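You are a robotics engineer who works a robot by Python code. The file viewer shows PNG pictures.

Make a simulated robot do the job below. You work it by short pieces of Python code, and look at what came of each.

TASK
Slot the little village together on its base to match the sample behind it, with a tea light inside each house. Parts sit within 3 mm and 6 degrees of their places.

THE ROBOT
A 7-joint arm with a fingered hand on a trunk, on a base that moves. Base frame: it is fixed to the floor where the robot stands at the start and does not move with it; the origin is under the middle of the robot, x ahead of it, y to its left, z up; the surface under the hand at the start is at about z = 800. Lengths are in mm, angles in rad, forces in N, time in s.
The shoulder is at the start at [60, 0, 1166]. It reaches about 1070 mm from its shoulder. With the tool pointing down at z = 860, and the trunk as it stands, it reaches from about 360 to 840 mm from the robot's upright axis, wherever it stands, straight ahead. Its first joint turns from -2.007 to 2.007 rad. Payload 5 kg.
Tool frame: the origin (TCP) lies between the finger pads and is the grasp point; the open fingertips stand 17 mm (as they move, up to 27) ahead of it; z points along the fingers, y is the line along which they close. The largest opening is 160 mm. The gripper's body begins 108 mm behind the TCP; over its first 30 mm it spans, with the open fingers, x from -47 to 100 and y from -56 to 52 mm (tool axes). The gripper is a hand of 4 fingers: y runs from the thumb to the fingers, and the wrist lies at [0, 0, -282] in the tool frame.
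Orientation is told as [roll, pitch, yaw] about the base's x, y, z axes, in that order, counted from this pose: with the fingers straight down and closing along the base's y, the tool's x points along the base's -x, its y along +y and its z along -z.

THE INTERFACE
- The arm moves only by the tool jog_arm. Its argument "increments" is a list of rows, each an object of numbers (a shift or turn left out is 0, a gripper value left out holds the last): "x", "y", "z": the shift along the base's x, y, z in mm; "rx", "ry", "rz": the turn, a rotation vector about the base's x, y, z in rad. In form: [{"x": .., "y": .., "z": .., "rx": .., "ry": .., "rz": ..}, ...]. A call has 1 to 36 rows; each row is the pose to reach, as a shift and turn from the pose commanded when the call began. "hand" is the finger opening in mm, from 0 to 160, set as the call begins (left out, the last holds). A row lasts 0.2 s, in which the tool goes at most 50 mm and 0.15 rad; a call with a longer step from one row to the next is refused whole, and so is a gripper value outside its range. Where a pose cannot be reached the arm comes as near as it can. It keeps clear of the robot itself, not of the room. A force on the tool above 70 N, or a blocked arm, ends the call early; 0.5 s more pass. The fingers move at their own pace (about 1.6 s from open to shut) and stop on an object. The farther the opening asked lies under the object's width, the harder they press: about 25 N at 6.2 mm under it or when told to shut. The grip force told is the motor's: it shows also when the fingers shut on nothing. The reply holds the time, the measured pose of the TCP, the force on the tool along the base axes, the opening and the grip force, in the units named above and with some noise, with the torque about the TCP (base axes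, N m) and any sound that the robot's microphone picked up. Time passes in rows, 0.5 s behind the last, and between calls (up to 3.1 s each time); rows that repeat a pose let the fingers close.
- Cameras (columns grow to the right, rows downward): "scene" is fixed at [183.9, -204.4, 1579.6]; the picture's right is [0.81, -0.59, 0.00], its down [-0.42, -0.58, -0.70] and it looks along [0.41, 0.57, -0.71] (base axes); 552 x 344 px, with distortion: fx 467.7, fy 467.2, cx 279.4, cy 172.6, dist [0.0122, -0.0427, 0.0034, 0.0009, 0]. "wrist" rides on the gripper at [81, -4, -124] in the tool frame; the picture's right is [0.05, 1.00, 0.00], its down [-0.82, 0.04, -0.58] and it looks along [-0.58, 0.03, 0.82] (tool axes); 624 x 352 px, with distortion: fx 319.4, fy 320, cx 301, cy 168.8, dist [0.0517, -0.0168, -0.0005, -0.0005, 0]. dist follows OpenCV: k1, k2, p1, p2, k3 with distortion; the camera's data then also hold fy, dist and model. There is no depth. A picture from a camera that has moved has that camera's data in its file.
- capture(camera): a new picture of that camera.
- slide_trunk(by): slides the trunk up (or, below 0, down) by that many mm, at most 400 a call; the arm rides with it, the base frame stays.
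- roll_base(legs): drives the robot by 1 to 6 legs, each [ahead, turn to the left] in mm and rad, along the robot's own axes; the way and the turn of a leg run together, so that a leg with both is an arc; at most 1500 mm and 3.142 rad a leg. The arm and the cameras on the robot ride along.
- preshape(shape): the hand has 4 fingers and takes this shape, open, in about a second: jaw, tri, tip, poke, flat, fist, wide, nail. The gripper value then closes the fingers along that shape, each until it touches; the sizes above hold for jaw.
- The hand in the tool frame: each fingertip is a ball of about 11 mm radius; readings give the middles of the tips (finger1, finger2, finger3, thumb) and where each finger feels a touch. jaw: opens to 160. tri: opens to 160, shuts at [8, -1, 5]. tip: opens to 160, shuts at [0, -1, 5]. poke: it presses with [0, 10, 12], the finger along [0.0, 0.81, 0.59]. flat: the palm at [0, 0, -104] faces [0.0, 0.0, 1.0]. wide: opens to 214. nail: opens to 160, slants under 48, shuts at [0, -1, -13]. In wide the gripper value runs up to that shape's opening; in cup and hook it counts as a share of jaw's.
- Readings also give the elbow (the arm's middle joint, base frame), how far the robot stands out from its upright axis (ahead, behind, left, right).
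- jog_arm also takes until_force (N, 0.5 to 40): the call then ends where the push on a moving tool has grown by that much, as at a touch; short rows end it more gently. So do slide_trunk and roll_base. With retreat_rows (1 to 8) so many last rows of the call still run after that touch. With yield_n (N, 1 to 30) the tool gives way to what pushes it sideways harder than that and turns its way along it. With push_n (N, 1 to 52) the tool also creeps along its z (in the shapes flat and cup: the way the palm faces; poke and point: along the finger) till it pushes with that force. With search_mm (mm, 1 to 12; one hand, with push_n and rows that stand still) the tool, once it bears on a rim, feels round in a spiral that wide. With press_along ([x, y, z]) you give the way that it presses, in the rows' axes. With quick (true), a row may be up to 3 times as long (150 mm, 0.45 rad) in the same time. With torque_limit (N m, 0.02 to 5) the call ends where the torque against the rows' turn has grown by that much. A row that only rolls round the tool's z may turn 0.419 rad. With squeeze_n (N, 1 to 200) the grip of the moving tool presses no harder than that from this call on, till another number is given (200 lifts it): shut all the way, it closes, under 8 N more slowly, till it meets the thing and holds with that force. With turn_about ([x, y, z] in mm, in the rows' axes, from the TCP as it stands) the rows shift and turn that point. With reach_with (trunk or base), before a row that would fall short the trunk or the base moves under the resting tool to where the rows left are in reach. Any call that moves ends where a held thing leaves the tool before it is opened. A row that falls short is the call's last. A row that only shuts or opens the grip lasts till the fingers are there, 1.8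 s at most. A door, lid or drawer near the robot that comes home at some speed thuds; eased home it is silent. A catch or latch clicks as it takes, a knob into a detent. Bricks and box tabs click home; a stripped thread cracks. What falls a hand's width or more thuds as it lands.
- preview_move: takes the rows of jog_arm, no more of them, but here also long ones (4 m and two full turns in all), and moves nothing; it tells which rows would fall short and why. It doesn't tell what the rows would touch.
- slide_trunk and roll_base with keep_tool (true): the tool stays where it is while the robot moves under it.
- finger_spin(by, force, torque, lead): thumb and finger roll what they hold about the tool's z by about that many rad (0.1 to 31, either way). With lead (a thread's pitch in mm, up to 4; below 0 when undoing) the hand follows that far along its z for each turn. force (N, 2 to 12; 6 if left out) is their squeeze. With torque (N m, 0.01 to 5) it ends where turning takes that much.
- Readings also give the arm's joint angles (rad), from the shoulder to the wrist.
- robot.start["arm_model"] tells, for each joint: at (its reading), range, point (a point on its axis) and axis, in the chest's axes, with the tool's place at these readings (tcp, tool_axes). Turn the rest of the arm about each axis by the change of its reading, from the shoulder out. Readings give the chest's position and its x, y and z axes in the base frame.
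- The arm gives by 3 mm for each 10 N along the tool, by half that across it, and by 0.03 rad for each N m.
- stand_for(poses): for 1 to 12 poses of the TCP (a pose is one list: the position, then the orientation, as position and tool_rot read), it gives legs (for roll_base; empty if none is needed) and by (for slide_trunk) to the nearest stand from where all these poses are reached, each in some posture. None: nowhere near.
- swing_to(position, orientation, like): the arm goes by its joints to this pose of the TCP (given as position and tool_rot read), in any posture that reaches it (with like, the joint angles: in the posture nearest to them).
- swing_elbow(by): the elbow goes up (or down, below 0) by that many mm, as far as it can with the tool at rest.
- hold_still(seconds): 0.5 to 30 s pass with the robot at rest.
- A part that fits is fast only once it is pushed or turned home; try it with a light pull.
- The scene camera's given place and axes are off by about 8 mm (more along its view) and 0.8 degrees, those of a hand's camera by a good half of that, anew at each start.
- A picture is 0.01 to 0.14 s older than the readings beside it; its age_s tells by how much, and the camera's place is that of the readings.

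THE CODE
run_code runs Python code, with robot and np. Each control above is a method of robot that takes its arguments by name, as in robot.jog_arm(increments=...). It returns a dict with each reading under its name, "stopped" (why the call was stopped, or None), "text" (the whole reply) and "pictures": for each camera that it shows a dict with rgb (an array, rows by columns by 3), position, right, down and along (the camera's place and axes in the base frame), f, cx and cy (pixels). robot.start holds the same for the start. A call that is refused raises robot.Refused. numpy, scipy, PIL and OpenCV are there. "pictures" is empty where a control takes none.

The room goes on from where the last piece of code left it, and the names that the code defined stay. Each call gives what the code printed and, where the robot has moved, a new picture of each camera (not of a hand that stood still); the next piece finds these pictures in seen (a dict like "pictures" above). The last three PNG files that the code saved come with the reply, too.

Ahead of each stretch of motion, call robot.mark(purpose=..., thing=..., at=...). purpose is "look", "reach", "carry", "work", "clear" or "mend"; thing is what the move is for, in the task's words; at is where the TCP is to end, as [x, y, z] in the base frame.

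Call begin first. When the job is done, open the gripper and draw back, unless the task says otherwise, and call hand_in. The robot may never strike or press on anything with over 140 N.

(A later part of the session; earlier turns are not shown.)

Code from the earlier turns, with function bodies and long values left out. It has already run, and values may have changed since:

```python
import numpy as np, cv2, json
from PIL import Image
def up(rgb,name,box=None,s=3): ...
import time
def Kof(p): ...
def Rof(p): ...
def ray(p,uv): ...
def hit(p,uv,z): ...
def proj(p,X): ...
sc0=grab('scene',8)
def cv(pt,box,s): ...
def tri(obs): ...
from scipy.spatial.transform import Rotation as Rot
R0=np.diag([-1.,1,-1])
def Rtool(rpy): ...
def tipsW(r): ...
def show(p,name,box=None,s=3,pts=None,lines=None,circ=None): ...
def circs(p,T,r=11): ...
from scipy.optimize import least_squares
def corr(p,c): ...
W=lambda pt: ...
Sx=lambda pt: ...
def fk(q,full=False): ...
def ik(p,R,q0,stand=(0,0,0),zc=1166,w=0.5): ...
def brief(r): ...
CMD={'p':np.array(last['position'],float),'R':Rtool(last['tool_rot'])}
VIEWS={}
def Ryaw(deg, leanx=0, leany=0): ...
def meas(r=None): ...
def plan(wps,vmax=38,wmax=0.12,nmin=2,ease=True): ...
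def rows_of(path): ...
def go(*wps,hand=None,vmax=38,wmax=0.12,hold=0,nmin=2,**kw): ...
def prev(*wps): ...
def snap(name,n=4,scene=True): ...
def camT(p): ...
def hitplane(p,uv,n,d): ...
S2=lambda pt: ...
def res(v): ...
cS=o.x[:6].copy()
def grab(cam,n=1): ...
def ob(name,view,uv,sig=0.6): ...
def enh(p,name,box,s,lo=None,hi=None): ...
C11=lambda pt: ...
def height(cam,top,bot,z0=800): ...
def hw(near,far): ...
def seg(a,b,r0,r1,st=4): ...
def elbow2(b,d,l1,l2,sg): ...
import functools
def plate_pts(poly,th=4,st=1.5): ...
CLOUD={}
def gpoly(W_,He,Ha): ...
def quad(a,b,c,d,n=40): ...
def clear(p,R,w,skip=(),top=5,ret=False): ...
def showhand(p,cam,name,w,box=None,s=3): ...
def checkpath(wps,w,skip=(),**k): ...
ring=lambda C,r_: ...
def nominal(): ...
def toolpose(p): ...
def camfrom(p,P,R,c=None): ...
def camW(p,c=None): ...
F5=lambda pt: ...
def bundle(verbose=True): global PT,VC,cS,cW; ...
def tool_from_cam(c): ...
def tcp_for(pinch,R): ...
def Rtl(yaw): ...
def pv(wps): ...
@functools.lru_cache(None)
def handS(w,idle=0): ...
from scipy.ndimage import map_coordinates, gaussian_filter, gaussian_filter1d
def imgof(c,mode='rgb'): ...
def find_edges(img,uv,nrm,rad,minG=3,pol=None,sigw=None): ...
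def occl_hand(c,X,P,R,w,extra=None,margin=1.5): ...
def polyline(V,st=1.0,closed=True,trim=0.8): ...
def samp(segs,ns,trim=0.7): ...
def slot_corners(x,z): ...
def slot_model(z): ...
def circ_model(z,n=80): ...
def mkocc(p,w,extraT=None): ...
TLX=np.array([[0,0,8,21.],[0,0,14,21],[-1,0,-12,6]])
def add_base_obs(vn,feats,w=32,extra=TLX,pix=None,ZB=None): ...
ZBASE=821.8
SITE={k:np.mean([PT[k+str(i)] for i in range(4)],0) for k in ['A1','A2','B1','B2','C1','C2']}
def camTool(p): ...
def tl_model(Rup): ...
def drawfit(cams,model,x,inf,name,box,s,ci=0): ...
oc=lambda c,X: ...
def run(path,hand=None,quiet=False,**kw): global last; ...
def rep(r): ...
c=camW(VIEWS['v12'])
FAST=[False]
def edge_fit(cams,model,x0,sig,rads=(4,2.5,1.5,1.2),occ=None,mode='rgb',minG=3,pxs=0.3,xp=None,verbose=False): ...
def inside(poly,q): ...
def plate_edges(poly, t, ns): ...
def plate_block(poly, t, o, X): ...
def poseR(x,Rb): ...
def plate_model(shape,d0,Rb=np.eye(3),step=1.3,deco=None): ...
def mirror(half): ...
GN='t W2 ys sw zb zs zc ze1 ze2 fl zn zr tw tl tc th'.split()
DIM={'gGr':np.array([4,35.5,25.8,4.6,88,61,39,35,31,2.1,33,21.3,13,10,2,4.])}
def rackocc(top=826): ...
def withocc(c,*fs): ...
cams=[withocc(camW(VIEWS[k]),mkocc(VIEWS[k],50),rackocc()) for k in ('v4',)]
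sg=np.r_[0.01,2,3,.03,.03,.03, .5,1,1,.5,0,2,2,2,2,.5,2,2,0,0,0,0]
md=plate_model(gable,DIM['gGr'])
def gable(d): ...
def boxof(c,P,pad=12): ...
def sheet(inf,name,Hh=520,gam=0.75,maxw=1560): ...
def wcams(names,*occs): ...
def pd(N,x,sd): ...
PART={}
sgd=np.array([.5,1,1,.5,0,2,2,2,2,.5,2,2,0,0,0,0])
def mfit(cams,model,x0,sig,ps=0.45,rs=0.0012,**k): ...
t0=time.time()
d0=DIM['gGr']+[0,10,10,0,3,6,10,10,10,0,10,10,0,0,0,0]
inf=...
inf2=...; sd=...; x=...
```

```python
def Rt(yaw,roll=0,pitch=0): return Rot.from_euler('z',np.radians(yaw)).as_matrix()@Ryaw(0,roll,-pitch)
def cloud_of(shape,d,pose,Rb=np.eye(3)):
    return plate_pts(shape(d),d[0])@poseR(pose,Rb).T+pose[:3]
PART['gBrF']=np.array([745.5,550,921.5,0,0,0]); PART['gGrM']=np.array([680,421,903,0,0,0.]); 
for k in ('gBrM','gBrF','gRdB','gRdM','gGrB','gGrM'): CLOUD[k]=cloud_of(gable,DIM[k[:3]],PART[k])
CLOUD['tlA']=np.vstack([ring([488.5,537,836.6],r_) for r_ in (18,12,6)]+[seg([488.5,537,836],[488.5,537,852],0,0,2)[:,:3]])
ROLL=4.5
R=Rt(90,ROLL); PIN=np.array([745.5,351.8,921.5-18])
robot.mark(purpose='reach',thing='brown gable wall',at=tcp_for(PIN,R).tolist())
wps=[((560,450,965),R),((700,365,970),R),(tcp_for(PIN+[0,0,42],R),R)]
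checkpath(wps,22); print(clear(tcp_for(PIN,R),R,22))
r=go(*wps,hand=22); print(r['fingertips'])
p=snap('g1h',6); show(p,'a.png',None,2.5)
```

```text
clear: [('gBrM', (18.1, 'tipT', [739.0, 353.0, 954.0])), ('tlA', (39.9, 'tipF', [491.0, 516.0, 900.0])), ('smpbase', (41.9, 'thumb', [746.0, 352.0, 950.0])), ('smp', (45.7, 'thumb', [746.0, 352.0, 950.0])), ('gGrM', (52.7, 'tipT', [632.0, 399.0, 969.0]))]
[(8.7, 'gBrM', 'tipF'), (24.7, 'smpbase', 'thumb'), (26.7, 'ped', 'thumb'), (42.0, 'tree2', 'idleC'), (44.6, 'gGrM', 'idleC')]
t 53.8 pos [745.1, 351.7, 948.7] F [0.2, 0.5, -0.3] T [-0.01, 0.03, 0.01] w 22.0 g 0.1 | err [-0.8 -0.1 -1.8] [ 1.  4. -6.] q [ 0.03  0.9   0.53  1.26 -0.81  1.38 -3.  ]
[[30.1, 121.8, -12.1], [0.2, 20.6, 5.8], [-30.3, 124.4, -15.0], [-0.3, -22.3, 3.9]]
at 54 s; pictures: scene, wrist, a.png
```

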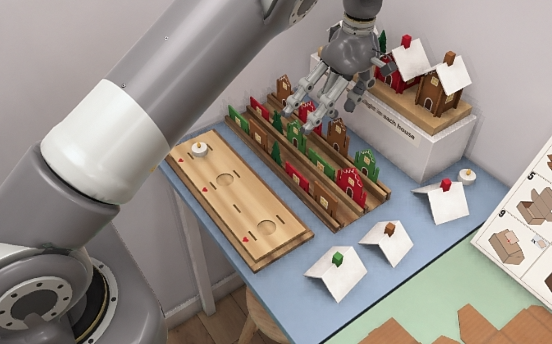

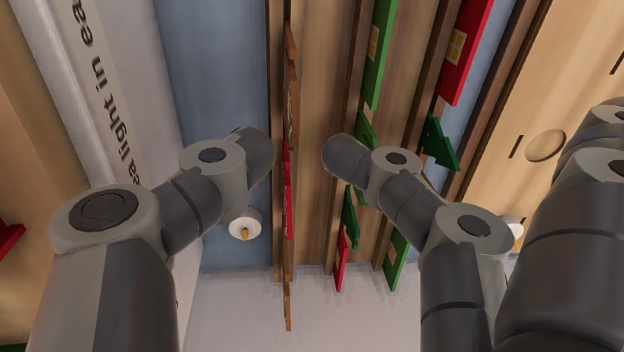

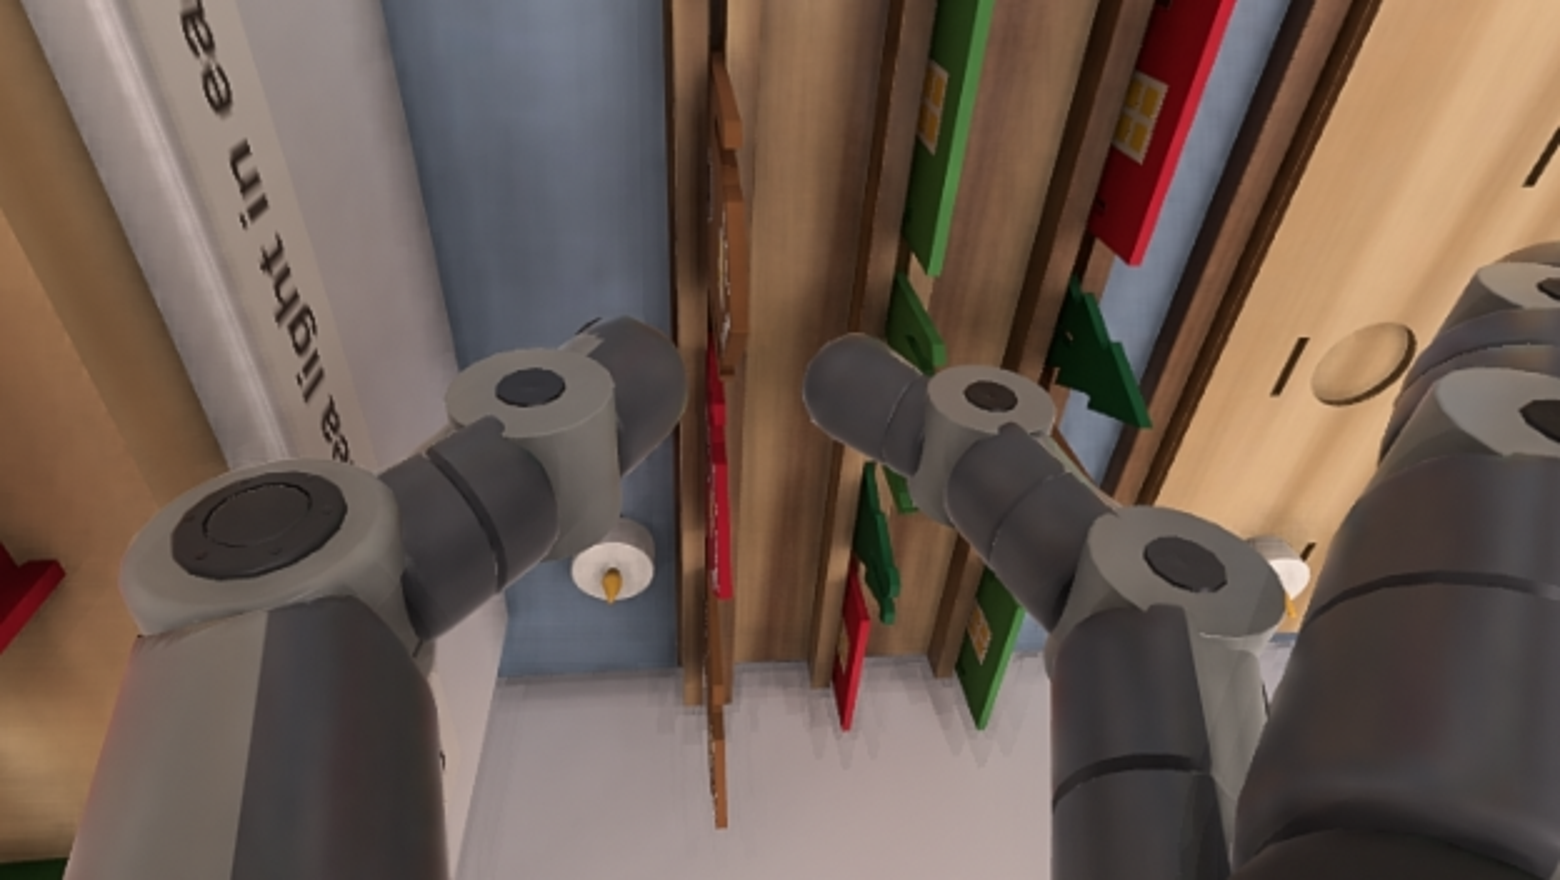

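```python
d0=DIM['gBr']
x,sd,inf=mfit(wcams(['g1h','v3','v2'],rackocc()),plate_model(gable,d0),np.r_[PART['gBrM'],d0],np.r_[2,2,2,.01,.02,.01,np.zeros(16)],minG=1.5,mode='log',rads=(3,2,1.5,1.2))
pd(GN,x,sd); print(inf['n'],inf['mad'],inf['x'][22:28]); 
inf1=dict(inf); inf1['cams']=inf['cams'][:1]; sheet(inf1,'a.png',1000)
def tool_in_fit(inf,i,view):
    # tool pose of that view in the fit's frame
    n=len(inf['x'])-6*len(inf['cams']); d=inf['x'][n+6*i:n+6*i+6]; q=np.array(inf['cams'][i]['position']); P,R=toolpose(VIEWS[view])
    Rd=Rot.from_rotvec(d[3:]).as_matrix()
    return Rd.T@(P-d[:3]-q)+q,Rd.T@R
Pf,Rf=tool_in_fit(inf,0,'g1h'); print(Pf,CMD['p']-Pf,1e3*Rot.from_matrix(Rf@CMD['R'].T).as_rotvec())
```

```text
[745.79 352.4  921.65] [-6.  2.  4.] [0.29 0.3  0.34] 
1010 0.2194871636780047 [ 0.11  0.48  0.09  0.    0.   -0.  ]
[744.72 351.24 948.58] [1.17 0.56 1.9 ] [ 0.23  4.59 -5.21]
at 54 s; pictures: a.png
```

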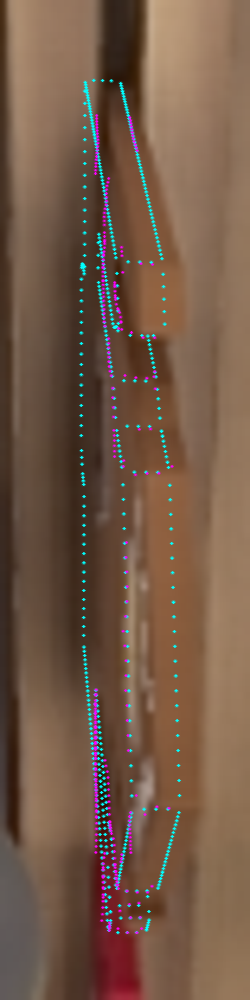

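```python
def imgof(c,mode='rgb'):
    key='img_'+mode
    if key not in c:
        a=c['rgbf']
        if mode=='rgb': o=a
        else:
            l=np.log(a+12)
            o=60*l if mode=='log' else np.stack([75*l.mean(2),170*(l[...,0]-l[...,1]),110*(l[...,1]-l[...,2])],-1)
        c[key]=o.astype(np.float32)
    return c[key]
def gradimg(c,mode):
    key='gr_'+mode
    if key not in c:
        a=imgof(c,mode); c[key]=(gaussian_filter(a,(0.6,0.6,0),order=(0,1,0)),gaussian_filter(a,(0.6,0.6,0),order=(1,0,0)))
    return c[key]
def score_pts(c,uv,nr,mode,sat=8):
    gx,gy=gradimg(c,mode); u=uv[...,0].astype(np.float32).reshape(-1,uv.shape[-2]); v=uv[...,1].astype(np.float32).reshape(u.shape)
    a=cv2.remap(gx,u,v,cv2.INTER_LINEAR); b=cv2.remap(gy,u,v,cv2.INTER_LINEAR); n=np.broadcast_to(nr,uv.shape).reshape(*u.shape,2)
    G=np.linalg.norm(a*n[...,0:1]+b*n[...,1:2],axis=-1)/1.73; return (G/(G+sat)).sum(-1)
def vis_pts(c,m):
    P,Tn,vis=m[:3]; uv=proj(c,P); H,Wd=c['rgbf'].shape[:2]
    ok=vis&(uv[:,0]>2)&(uv[:,0]<Wd-3)&(uv[:,1]>2)&(uv[:,1]<H-3)
    if 'occ' in c: ok&=~c['occ'](c,P)
    tt=proj(c,P+0.2*Tn)-uv; tt/=np.linalg.norm(tt,axis=1,keepdims=True)+1e-9
    return ok,uv,np.c_[tt[:,1],-tt[:,0]]
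def coarse(c,model,x,rad=6,mode='chr'):
    m=model(x,c); ok,uv,nr=vis_pts(c,m)
    if ok.sum()<5: return np.zeros(3)
    g=np.arange(-rad,rad+.1,0.5); S_=np.array(np.meshgrid(g,g)).reshape(2,-1).T
    sc_=score_pts(c,uv[ok][None]+S_[:,None],nr[ok][None],mode)*np.exp(-0.04*(S_**2).sum(1)/rad**2); s=S_[sc_.argmax()]
    D=((m[0][ok]-c['position'])@c['along']).mean()
    return (s[0]*np.array(c['right'])+s[1]*np.array(c['down']))*D/c['f']
_mfit=mfit
def mfit(cams,model,x0,sig,ps=0.45,rs=0.0012,crad=0,xp=None,mode='chr',minG=1.5,rads=(2,1.5,1.2),**k):
    n=len(x0); cache={}; x0=np.array(x0,float)
    for i,c in enumerate(cams): c['k']=i
    def m(x,c):
        if FAST[0]:
            key=(x[:n].tobytes(),c['k'] if 'T' in c else -1)
            if key not in cache:
                if len(cache)>400: cache.clear()
                cache[key]=model(x[:n],c)
            o=cache[key]
        else: o=model(x[:n],c)
        d=x[n+6*c['k']:n+6*c['k']+6]; q=np.array(c['position'])
        P=o[0]+d[:3]+(o[0]-q)@np.array([[0,d[5],-d[4]],[-d[5],0,d[3]],[d[4],-d[3],0]]); return (P,)+tuple(o[1:])
    nu=np.zeros((len(cams),6)); xs=x0.copy()
    if crad:
        FAST[0]=False
        for i,c in enumerate(cams): nu[i,:3]=coarse(c,model,x0,crad,mode)
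        if len(cams)==1 and 'T' not in cams[0]: xs[:3]+=nu[0,:3]; nu[:]=0
    pss=[c.get('ps',ps) for c in cams]; rss=[c.get('rs',rs) for c in cams]
    x,sd,inf=edge_fit(cams,m,np.r_[xs,nu.ravel()],np.r_[sig,np.ravel([[a]*3+[b]*3 for a,b in zip(pss,rss)])],xp=np.r_[x0 if xp is None else xp,0*nu.ravel()],mode=mode,minG=minG,rads=rads,**k)
    inf['m']=m; inf['x']=x; inf['cams']=cams; return x[:n],sd[:n],inf
x,sd,inf=mfit(wcams(['g1h','v3','v2'],rackocc()),plate_model(gable,d0),np.r_[PART['gBrM'],d0],np.r_[2,2,2,.01,.02,.01,np.zeros(16)],crad=5)
pd(GN,x,sd); print(inf['n'],inf['mad'],inf['x'][22:].reshape(-1,6)[:,:3]); 
inf1=dict(inf); inf1['cams']=inf['cams'][:1]; sheet(inf1,'a.png',1000)
Pf,Rf=tool_in_fit(inf,0,'g1h'); print(Pf,CMD['p']-Pf,1e3*Rot.from_matrix(Rf@CMD['R'].T).as_rotvec())
```

```text
[745.09 352.23 921.84] [-4. -0.  2.] [0.29 0.3  0.33] 
1073 0.20976469884462978 [[-0.98  0.57 -0.03]
 [ 0.46 -0.47  0.39]
 [ 0.5  -0.08 -0.34]]
[745.76 351.14 948.7 ] [0.13 0.66 1.78] [ 0.12  4.92 -5.12]
at 54 s; pictures: a.png
```

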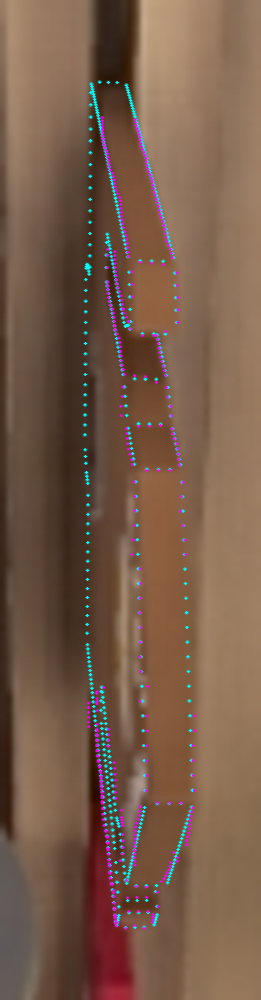

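```python
PART['gBrM']=x[:6].copy(); off=CMD['p']-Pf
PIN=x[:3]-[0,0,18]; R=CMD['R']
r=go((tcp_for(PIN,R)+off,R),hand=16,vmax=20)
p=snap('g1a',3,False)
r=go((CMD['p'],None),hand=0,squeeze_n=200,nmin=3); print(r['fingertips'])
p2=snap('g1b',3,False)
a=show(p,None,(220,20,380,260),4.5); b=show(p2,None,(220,20,380,260),4.5); Image.fromarray(np.hstack([a,b])).save('a.png')
```

```text
t 55.0 pos [746.0, 352.1, 911.3] F [-0.1, 0.1, -0.1] T [0.02, -0.02, -0.02] w 14.6 g 0.1 | err [ 0.4 -0.8  0.7] [-1.  3. -6.] q [ 0.03  0.95  0.52  1.28 -0.8   1.3  -2.96]
t 56.5 pos [746.0, 352.1, 911.3] F [-0.4, 0.4, 0.4] T [-0.01, 0.0, -0.01] w 0.1 g 25.0 | err [ 0.4 -0.8  0.7] [ 1.  3. -6.] q [ 0.03  0.95  0.52  1.28 -0.8   1.3  -2.96]
   > mean force: [-0.21, 0.09, 0.04]
   > touch: [-, [-0.8, 2.2, 4.9], -, [-0.6, -2.0, 3.6]]
[[30.1, 112.2, -4.5], [-0.5, 9.0, 6.6], [-30.4, 111.7, -5.8], [0.0, -11.2, 3.1]]
at 56 s; pictures: scene, wrist, a.png
```

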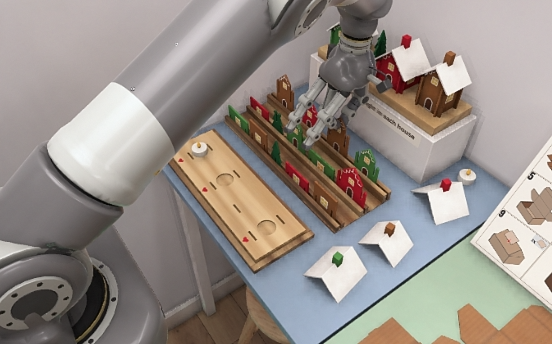

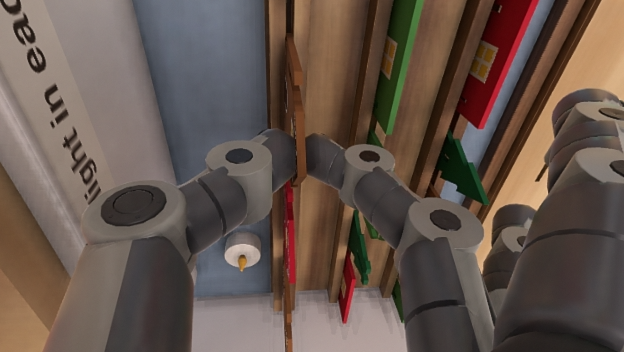

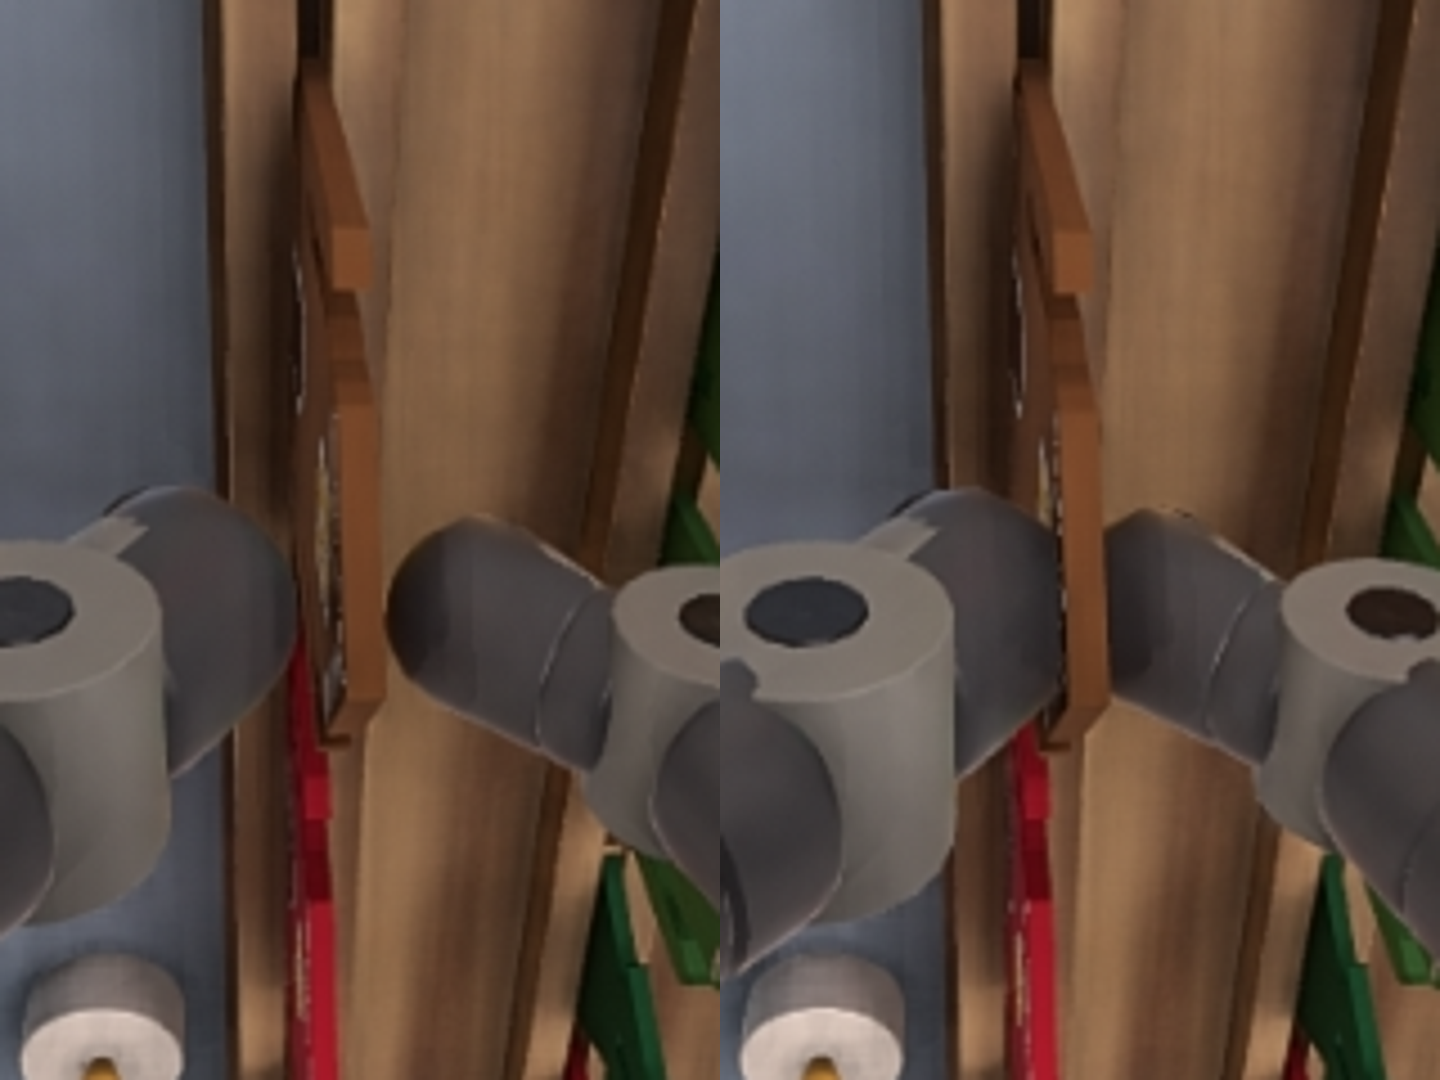

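```python
robot.mark(purpose='carry',thing='brown gable wall',at=[514,538,915])
P=CMD['p'].copy()
r=go((P+[0,0,35],None),(P+[0,-4,80],None),vmax=20); print(r['fingertips'])
p=snap('g1c',6); p['scene']=grab('scene',8)
show(p,'a.png',(220,20,380,260),4.5); show(p['scene'],'b.png',(290,60,390,170),10)
```

```text
t 58.4 pos [744.6, 348.9, 991.0] F [-0.7, 0.2, -0.3] T [0.02, 0.0, 0.01] w 0.1 g 25.7 | err [-1.   0.   0.4] [ 1.  1. -6.] q [ 0.08  0.87  0.62  1.25 -0.88  1.47 -3.02]
   > touch: [-, [0.1, 2.4, 4.5], -, [0.6, -2.4, 4.1]]
[[29.6, 94.7, 5.1], [-0.5, 9.0, 6.6], [-30.4, 98.0, 4.2], [0.0, -11.2, 3.1]]
at 58 s; pictures: scene, wrist, a.png, b.png
```

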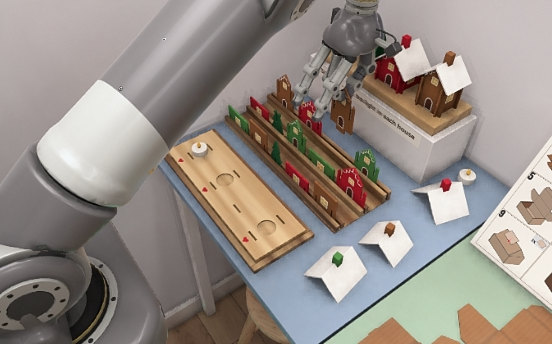

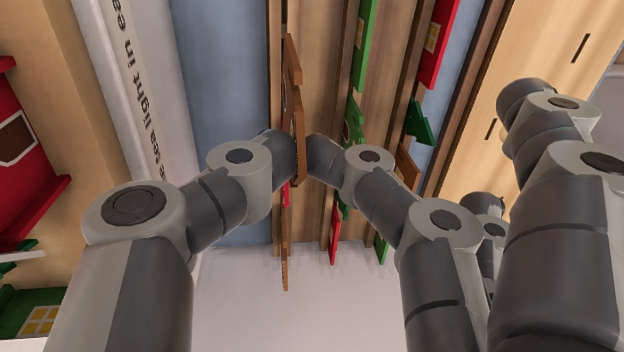

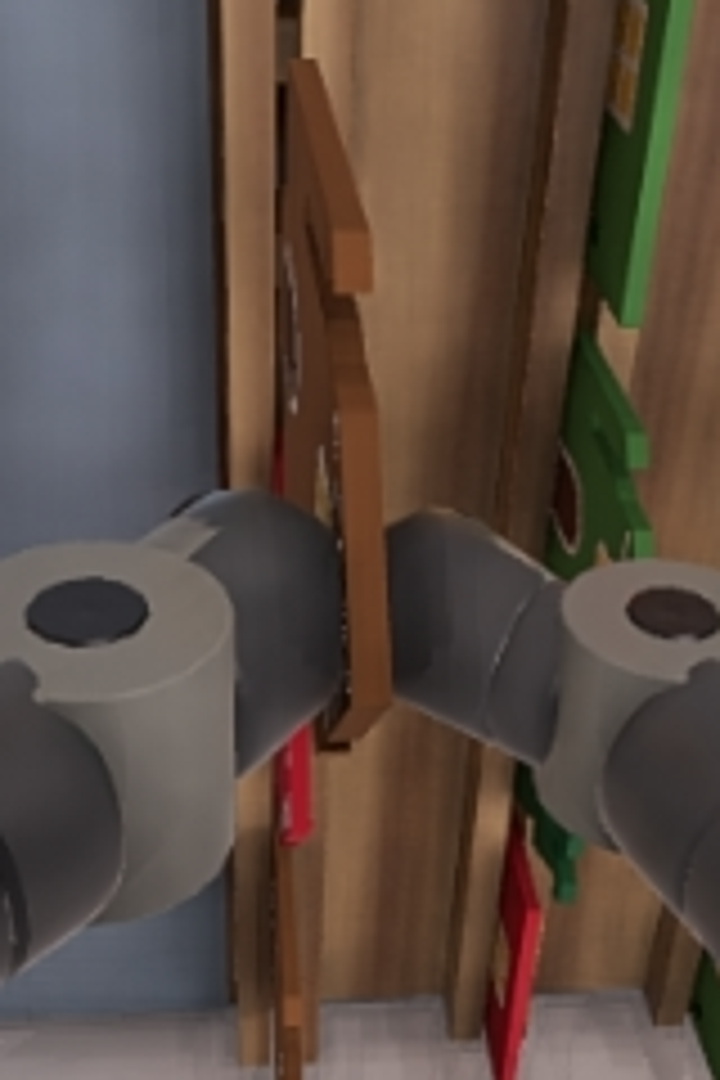

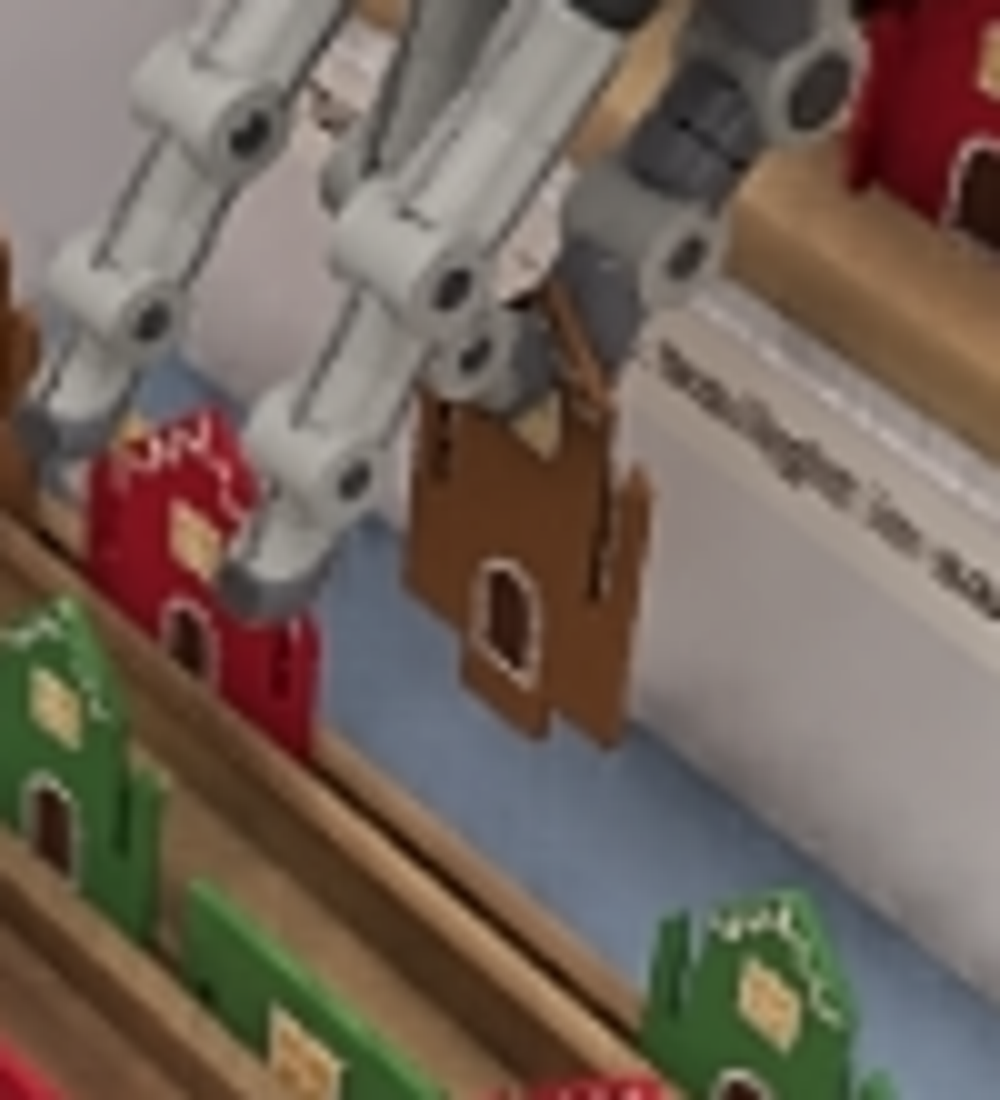

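```python
def scam(p): 
    c=corr(sc0,cS); q=dict(p); 
    for k in ('position','right','down','along'): q[k]=c[k]
    return q
def inhand_cam(p,w=0):
    c=camTool(p); c['occ']=lambda c,X: occl_hand(c,X,np.zeros(3),np.eye(3),w,margin=1.0); c['ps']=0.02; c['rs']=1e-4; return c
def scene_in_tool(p,w=0):
    P,R=toolpose(p); c=scam(p['scene']); c['position']=R.T@(c['position']-P); c['right'],c['down'],c['along']=Rof(c)@R
    c['occ']=lambda c,X: occl_hand(c,X,np.zeros(3),np.eye(3),w,margin=3); c['ps']=2; c['rs']=0.002; return c
def to_tool(pose,Rb,P,R): return R.T@(pose[:3]-P),R.T@poseR(pose,Rb)
# pose at the moment of grasp, from the picture before closing
d0=DIM['gBr'].copy(); d0[14]=0.01
x,sd,inf=mfit(wcams(['g1a','g1h','v3','v2'],rackocc()),plate_model(gable,d0),np.r_[PART['gBrM'],d0],np.r_[2,2,2,.01,.02,.01,0,.3,.3,0,0,1,.5,.5,.5,0,.5,.5,0,0,0,0],crad=4)
pd(GN,x,sd); print(inf['x'][22:].reshape(-1,6)[:,:3]); d0=x[6:].copy()
Pf,Rf=tool_in_fit(inf,0,'g1a'); p0,Rb=to_tool(x,np.eye(3),Pf,Rf); print('apex in tool',p0); np.set_printoptions(precision=3); print(Rb); np.set_printoptions(precision=2)
cs=[inhand_cam(VIEWS['g1c']),scene_in_tool(VIEWS['g1c'])]
d0[4]=106
x,sd,inf=mfit(cs,plate_model(gable,d0,Rb),np.r_[p0,0,-0.02,0,d0],np.r_[.5,1,.5,.02,.04,.02,0,0,0,0,3,0,0,0,0,0,0,0,1,3,0,0],crad=3,rads=(3,2,1.5,1.2))
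pd(GN,x,sd); print(inf['n'],inf['mad'],inf['x'][22:].reshape(-1,6)[:,:3]); sheet(inf,'a.png',1000)
```

```text
[744.9  351.95 922.82] [-3. -2.  0.] [0.25 0.34 0.43] W2=34.26(0.10) ys=25.21(0.07) zs=69.14(0.31) zc=38.12(0.19) ze1=34.12(0.18) ze2=29.42(0.18) zn=32.00(0.18) zr=20.81(0.17)
[[-0.18  0.52  0.28]
 [-0.71  0.49 -0.18]
 [ 0.43 -0.8   0.26]
 [ 0.45 -0.22 -0.31]]
apex in tool [  0.04   1.18 -12.2 ]
[[-0.005 -1.    -0.001]
 [-0.996  0.005  0.085]
 [-0.085  0.002 -0.996]]
[ -0.35   1.68 -12.83] [ -2. -21. -13.] [0.17 0.05 0.25] zb=103.98(0.66) tw=13.16(0.55) tl=13.39(0.77)
815 0.23814970302890998 [[-0.    0.   -0.  ]
 [ 0.11 -0.62 -0.65]]
at 58 s; pictures: a.png
```

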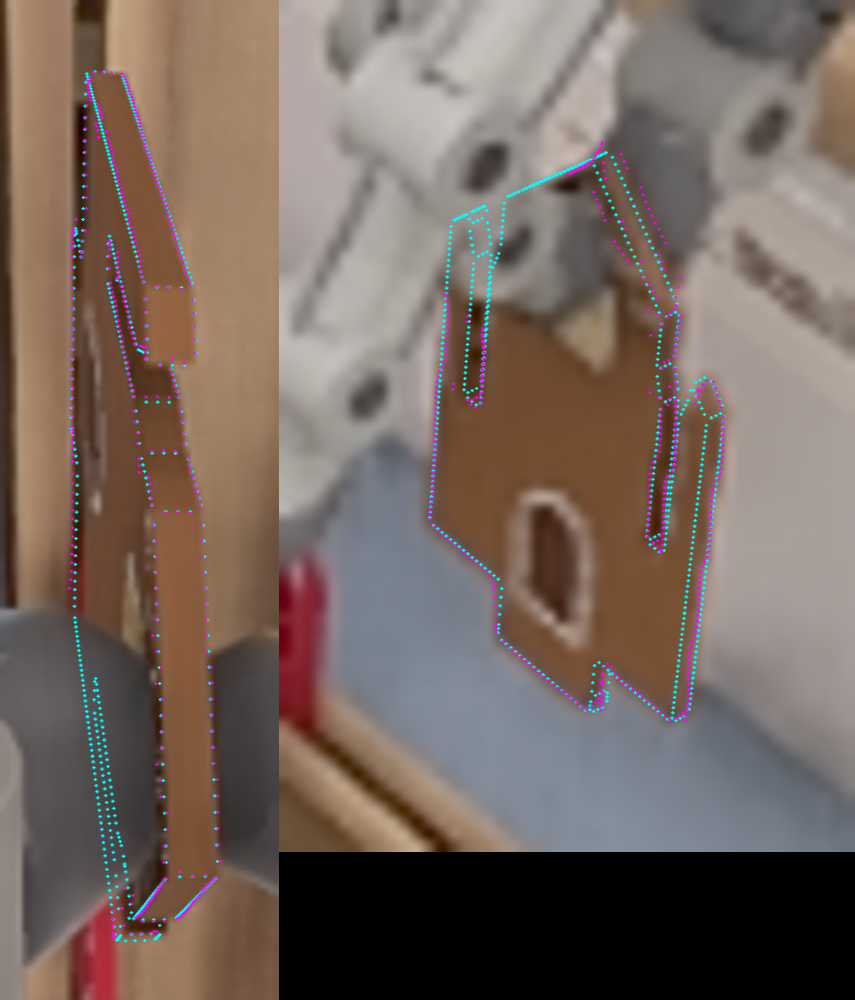

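```python
d0[4]=104.3; d0[12]=13.05; d0[13]=13.6; DIM['gBr']=d0.copy()
for k,dz in (('gGr',104.3-(922.3-903.3)),('gRd',104.3-(922.3-905))): DIM[k][4]=dz; DIM[k][12:15]=[13.05,13.6,0.01]
HOLD={'p':x[:3].copy(),'R':poseR(x,Rb)}; CLOUD.pop('gBrM')
def tool_for(part_p,part_R,H=None):
    H=H or HOLD; R=part_R@H['R'].T; return np.array(part_p,float)-R@H['p'],R
BYAW=np.arctan2(*(np.array([-1,1])*((SITE['A1']+SITE['A2'])/2-(SITE['C1']+SITE['C2'])/2)[:2])); print('base yaw',BYAW)
RB=Rot.from_euler('z',BYAW).as_matrix()
def hover_g(site,key,h): return tool_for([SITE[site][0],SITE[site][1],ZBASE+DIM[key][4]+DIM[key][13]+h],RB)
P,R=hover_g('A2','gBr',12); print(P,Rot.from_matrix(R@R0.T).as_euler('xyz',degrees=True))
wps=[((640,346,991),None),((535,365,985),R),((515,450,970),R),(P+[0,-8,10],R),(P,R)]
checkpath(wps,0)
r=go(*wps,vmax=30); print(r['fingertips'])
p=snap('g1d',6); show(p,'a.png',None,2.5)
```

```text
base yaw 0.003225901279817042
[514.29 537.45 938.76] [ 6.05 -0.18 90.63]
clear: [('wallL', (43.1, 'body', [514.0, 537.0, 939.0])), ('smp', (57.8, 'thumb', [742.0, 349.0, 991.0])), ('smpbase', (79.1, 'thumb', [742.0, 349.0, 991.0])), ('ped', (91.5, 'tipT', [742.0, 349.0, 991.0])), ('base', (96.3, 'tipT', [514.0, 537.0, 939.0]))]
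t 62.0 pos [514.1, 539.0, 938.4] F [0.1, 0.1, -0.2] T [-0.01, -0.01, 0.0] w 0.0 g 25.3 | err [-0.2  1.5 -0.4] [ 7.  1. -6.] q [-0.17  0.74  0.74  1.74 -0.79  1.11 -2.35]
   > touch: [-, [0.1, 1.3, 5.1], -, [-0.2, -1.8, 5.2]]
[[29.6, 94.7, 5.1], [-0.5, 9.0, 6.6], [-30.4, 98.0, 4.2], [0.0, -11.2, 3.1]]
at 62 s; pictures: scene, wrist, a.png
```

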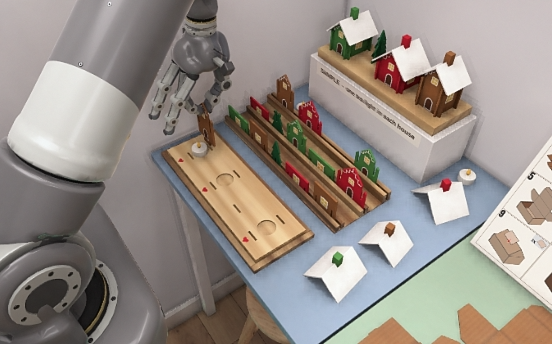

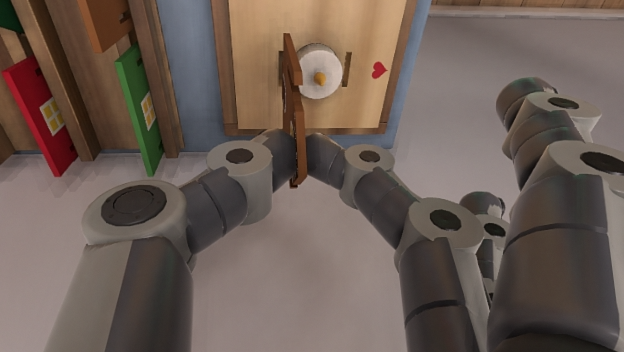

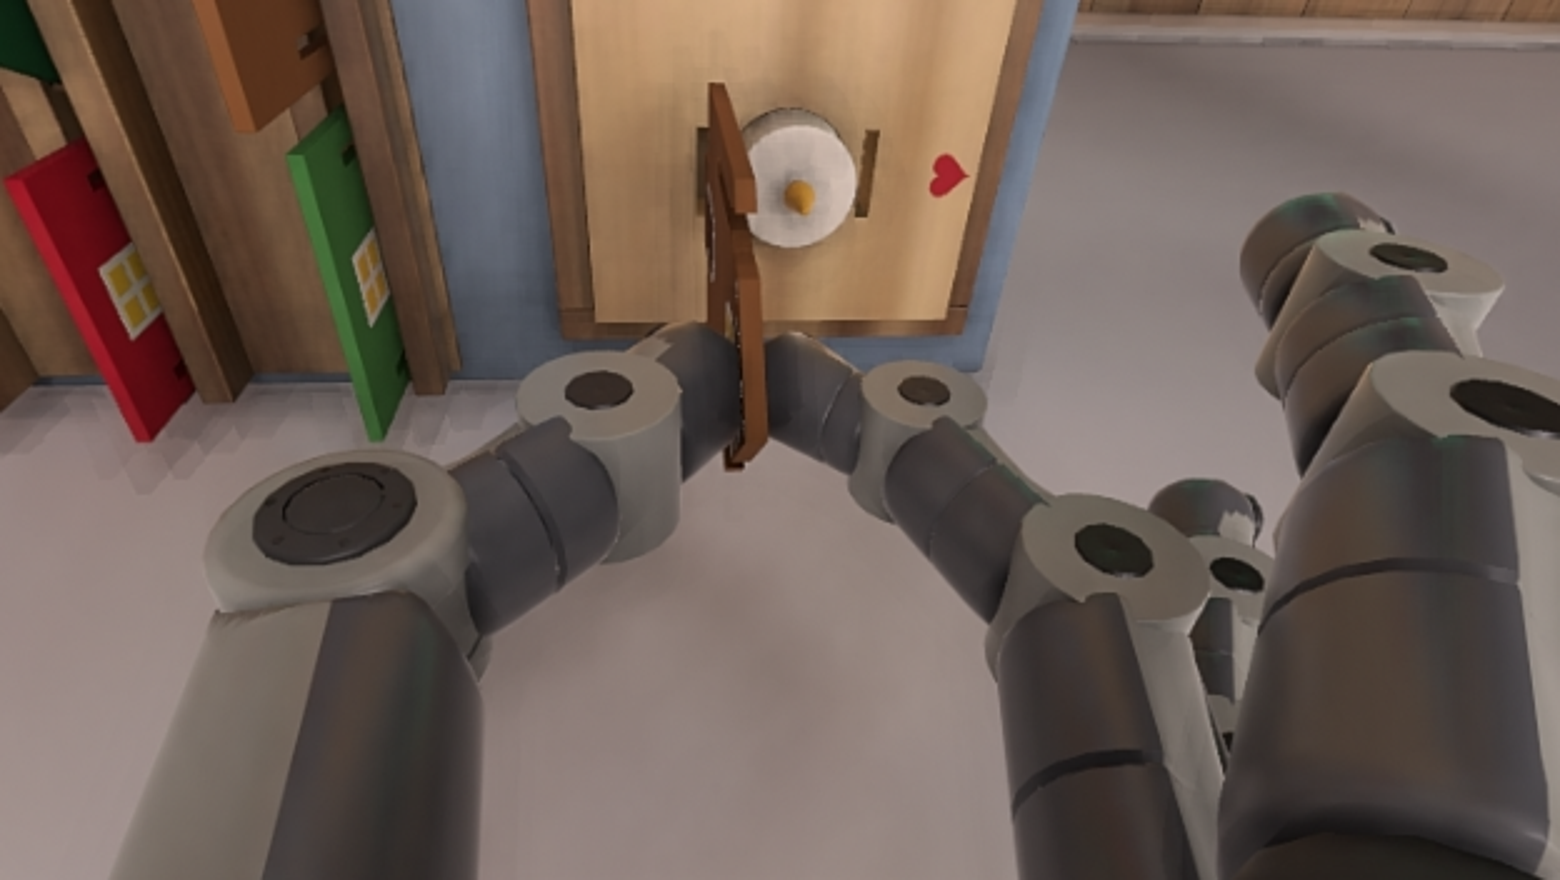

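```python
BN='x0 y0 z yaw yA yB yC dA dB dC L w r xl xr yn yf tx ty'.split()
b0=np.array([489.3,400,821.8,0.003,137.7,27,-133.2,25.15,30.1,34.1,26.8,4.3,19.2,-61,61,-185,190,-21.5,-57])
def base_xy(b,x,y): return np.array([b[0]+np.cos(b[3])*x-np.sin(b[3])*y,b[1]+np.sin(b[3])*x+np.cos(b[3])*y,b[2]])
def base_slots(b): return {'A1':(-b[7],b[4]),'A2':(b[7],b[4]),'B1':(-b[8],b[5]),'B2':(b[8],b[5]),'C1':(-b[9],b[6]),'C2':(b[9],b[6]),'T1':(b[17],b[18])}
ca=np.linspace(0,2*np.pi,48,endpoint=False)
def base_pts(b):
    P=[];Tn=[];pol=[];lab=[]
    for k,(x,y) in base_slots(b).items():
        p_,t_=samp(polyline(slot_corners([x,y,b[10],b[11],0],0)),[4,14,4,14],1.1); P.append(p_);Tn.append(t_);pol+=[-1]*len(p_);lab+=[k]*len(p_)
    for k,y in zip('ABC',b[4:7]):
        P.append(np.c_[b[12]*np.cos(ca),y+b[12]*np.sin(ca),0*ca]);Tn.append(np.c_[-np.sin(ca),np.cos(ca),0*ca]);pol+=[-1]*48;lab+=[k+'c']*48
    p_,t_=samp(polyline([(b[13],b[15],0),(b[14],b[15],0),(b[14],b[16],0),(b[13],b[16],0)]),[20,60,20,60],3);P.append(p_);Tn.append(t_);pol+=[1]*len(p_);lab+=['edge']*len(p_)
    Rz=Rot.from_euler('z',b[3]).as_matrix()
    return np.vstack(P)@Rz.T+b[:3],np.vstack(Tn)@Rz.T,np.array(pol),np.array(lab)
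def base_model(b,c):
    P,Tn,pol,lab=base_pts(b); return P,Tn,~np.isin(lab,c.get('hide',[])),pol[:,None]*np.array([.58,.58,.58])
def plate_occ(shape,d,pos,R,grow=1.0):
    poly=shape(d); cen=poly.mean(0); poly=cen+(poly-cen)*(1+grow/40)
    def f(c,X):
        return plate_block(poly,d[0]+2*grow,R.T@(np.array(c['position'])-pos),(X-pos)@R)
    return f
def sph_occ(C):
    C=np.array(C,float)
    def f(c,X):
        o=np.array(c['position']); d=X-o; D=np.linalg.norm(d,axis=1); d/=D[:,None]; t=d@(C[:,:3]-o).T
        return ((((C[:,:3]-o)**2).sum(1)[None]-t*t<C[None,:,3]**2)&(t<D[:,None]+3)&(t>0)).any(1)
    return f
def tl_occ(x,y): return sph_occ([[x+10*np.cos(a),y+10*np.sin(a),z,10] for a in ca[::4] for z in(826,831)]+[[x,y,846,7]])
@functools.lru_cache(None)
def handS(w,idle=0):
    S_=[];L=[]
    def add(s,l): S_.append(s);L.extend([l]*len(s))
    t=np.array([w/2+10.0,6]);d=t+[17.5,-19];b=np.array([38,-101.]);m=elbow2(b,d,54,41.5,1)
    add(seg([0,*t],[0,*d],10.8,11),'tipF');add(seg([0,*d],[0,*m],11.5,12),'fing');add(seg([0,*m],[0,*b],12.5,13),'fing')
    t=np.array([-w/2-12,3.8]);d=t+[-8.5,-24];b=np.array([-36,-103.]);m=elbow2(b,d,56,41,-1)
    add(seg([0,*t],[0,*d],12.5,13),'tipT');add(np.array([[0,t[0]-4,14,5]]),'tipT');add(seg([0,*d],[0,*m],14,15.5),'thumb');add(seg([0,*m],[0,*b],16.5,16),'thumb')
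    for x in (-30,30):
        if idle in (0,1): add(seg([x,124.5,-15],[x,40,-101],11,13),'idleO')
        if idle in (0,2): add(seg([x,108,-2],[x,96,-27],11,11.5),'idleC');add(seg([x,96,-27],[x,40,-101],11.5,13),'idleC')
        if idle in (0,2) and w<20: add(seg([x,95,5],[x,90,-21],11,11.5),'idleS');add(seg([x,90,-21],[x,71,-58],11.5,12),'idleS');add(seg([x,71,-58],[x,40,-101],12,13),'idleS')
    for z,hx,y0,y1,r in [(-118,37,-45,42,11),(-135,32,-40,38,17),(-155,28,-33,33,19),(-185,18,-18,18,22),(-230,22,-22,22,22),(-280,25,-25,25,25)]:
        g=[[x,y,z,r] for x in np.linspace(-hx,hx,7) for y in np.linspace(y0,y1,7) if (abs(x/hx)**3+abs((y-(y0+y1)/2)/((y1-y0)/2))**3)<=(1.3 if z>-170 else 1.01)]
        add(np.array(g),'body')
    add(np.array([[83+x,-4+y,-127+z,10] for x in(-8,8) for y in(-10,0,10) for z in(-8,8)]),'cam');add(seg([45,-4,-140],[80,-4,-135],10,10),'cam')
    return np.vstack(S_),np.array(L)
def held_occ(view,shape,d,H=None):
    H=H or HOLD; P,R=toolpose(VIEWS[view]); return plate_occ(shape,d,P+R@H['p'],R@H['R'])
def bcam(k,*occs,extra=None,hide=()):
    c=withocc(camW(VIEWS[k]),mkocc(VIEWS[k],VIEWS[k]['rd']['width'],extra),*occs); c['hide']=list(hide); return c
TLA=tl_occ(488.5,537)
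BC=lambda:[bcam('v7',extra=TLX),bcam('v8',extra=TLX),bcam('v9',extra=TLX),bcam('v10',extra=TLX,hide=['Ac']),bcam('v12',TLA,hide=['Ac']),bcam('g1d',TLA,held_occ('g1d',gable,DIM['gBr']),hide=['Ac']),bcam('g1h',TLA,hide=['Ac']),bcam('w0'),bcam('w1')]
sgb=np.array([2,2,1,.01,1,0.01,1,.5,.5,.5,.3,.2,.3,2,2,3,3,1,2])
t0=time.time()
b,sd,inf=mfit(BC(),base_model,b0,sgb,crad=3,mode='rgb',minG=4,rads=(3,2,1.5,1.2))
print(' '.join(f'{n}={a:.3f}({s:.2f})' for n,a,s in zip(BN,b,sd)),inf['n'],inf['mad'],time.time()-t0); print(inf['x'][19:].reshape(-1,6)*[1,1,1,1e3,1e3,1e3]); BASE=b.copy(); infB=inf
i2=dict(inf); i2['cams']=inf['cams'][:6]; sheet(i2,'a.png',480,gam=1)
```

```text
x0=489.265(0.19) y0=399.652(0.24) z=822.195(0.32) yaw=0.003(0.00) yA=137.366(0.20) yB=27.000(0.01) yC=-133.143(0.25) dA=25.054(0.05) dB=30.061(0.06) dC=34.028(0.07) L=26.762(0.09) w=4.289(0.04) r=19.122(0.04) xl=-60.170(0.10) xr=60.111(0.10) yn=-183.532(0.36) yf=187.534(0.27) tx=-22.052(0.15) ty=-57.054(0.23) 1267 0.09612675861363794 8.618387222290039
[[ 0.14  0.38 -0.18  0.52 -0.4  -0.53]
 [-0.34 -0.04  0.08 -0.01  0.38  0.3 ]
 [ 0.05  0.12  0.62  0.57  0.12 -0.17]
 [-0.06  0.28 -0.05  0.3   0.13 -0.01]
 [-0.06 -0.1   0.04 -0.32  0.2  -0.22]
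 [ 0.17 -0.3  -0.36 -0.48 -0.57  0.24]
 [-0.16 -0.08  0.1   0.12  0.43  0.51]
 [-0.01 -0.19 -0.13 -0.85  0.1  -0.13]
 [ 0.27 -0.09 -0.05 -0.42 -0.81 -0.54]]
at 62 s; pictures: none, as the robot has not moved
```

```python
ZBASE=BASE[2]; RB=Rot.from_euler('z',BASE[3]).as_matrix()
SITE={k:base_xy(BASE,*v) for k,v in base_slots(BASE).items()}
for k,y in zip('ABC',BASE[4:7]): SITE[k+'c']=base_xy(BASE,0,y)
print(SITE)
def locate(view,occs,hide=(),extra=None,name=None):
    c=bcam(view,*occs,hide=hide,extra=extra)
    b,sd,inf=mfit([c],base_model,BASE,np.zeros(len(BASE)),mode='rgb',minG=4,rads=(3,2,1.5,1.2),ps=0.45,rs=0.0012)
    if name: sheet(inf,name,900,gam=1)
    return tool_in_fit(inf,0,view)+(inf,)
def refit_hold(view,shape,d,sig=(.3,1,.3,.012,.03,.02),name=None,H=None,crad=0,scene=False):
    H=H or HOLD
    cs=[inhand_cam(VIEWS[view])]+([scene_in_tool(VIEWS[view])] if scene else [])
    x,sd,inf=mfit(cs,plate_model(shape,d,H['R']),np.r_[H['p'],0,0,0,d],np.r_[sig,np.zeros(len(d))],crad=crad,rads=(2.5,1.5,1.2))
    print('hold: dp',x[:3]-H['p'],'drot',np.round(1e3*x[3:6],1),'sd',np.round(sd[:3],2),np.round(1e3*sd[3:6],1),inf['n'],round(inf['mad'],2))
    if name: sheet(inf,name,1000)
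    return {'p':x[:3].copy(),'R':poseR(x,H['R'])}
def part_err(Pf,Rf,H,loc,target,Rdes):
    q=Pf+Rf@(H['p']+H['R']@np.array(loc,float)); w=Rot.from_matrix(Rf@H['R']@Rdes.T).as_rotvec()
    print('error of the mating point',np.round(q-target,2),'rot mrad',np.round(1e3*w,1),'| cmd-tool',np.round(CMD['p']-Pf,2)); return q-target,w
H1=refit_hold('g1d',gable,DIM['gBr'],name='a.png')
Pf,Rf,inf=locate('g1d',[TLA,held_occ('g1d',gable,DIM['gBr'],H1)],['Ac'],name='b.png')
tabloc=lambda k:[0,0,-DIM[k][4]-DIM[k][13]]
e,w=part_err(Pf,Rf,H1,tabloc('gBr'),SITE['A2'],RB)
e,w=part_err(Pf,Rf,HOLD,tabloc('gBr'),SITE['A2'],RB)
```

```text
{'A1': array([463.86, 536.95, 822.19]), 'A2': array([513.97, 537.08, 822.19]), 'B1': array([459.13, 426.58, 822.19]), 'B2': array([519.26, 426.73, 822.19]), 'C1': array([455.58, 266.42, 822.19]), 'C2': array([523.63, 266.6 , 822.19]), 'T1': array([467.36, 342.54, 822.19]), 'Ac': array([488.92, 537.02, 822.19]), 'Bc': array([489.2 , 426.65, 822.19]), 'Cc': array([489.6 , 266.51, 822.19])}
hold: dp [-0.04  0.13  0.21] drot [ 3.4  4.7 14.8] sd [0.14 0.05 0.2 ] [2.1 0.6 1.4] 399 0.19
error of the mating point [-1.66  3.25 11.22] rot mrad [9.7 6.4 9.3] | cmd-tool [ 0.76 -1.49  0.2 ]
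error of the mating point [-0.95  2.82 11.41] rot mrad [ 6.2  1.7 -5.5] | cmd-tool [ 0.76 -1.49  0.2 ]
at 62 s; pictures: a.png, b.png
```

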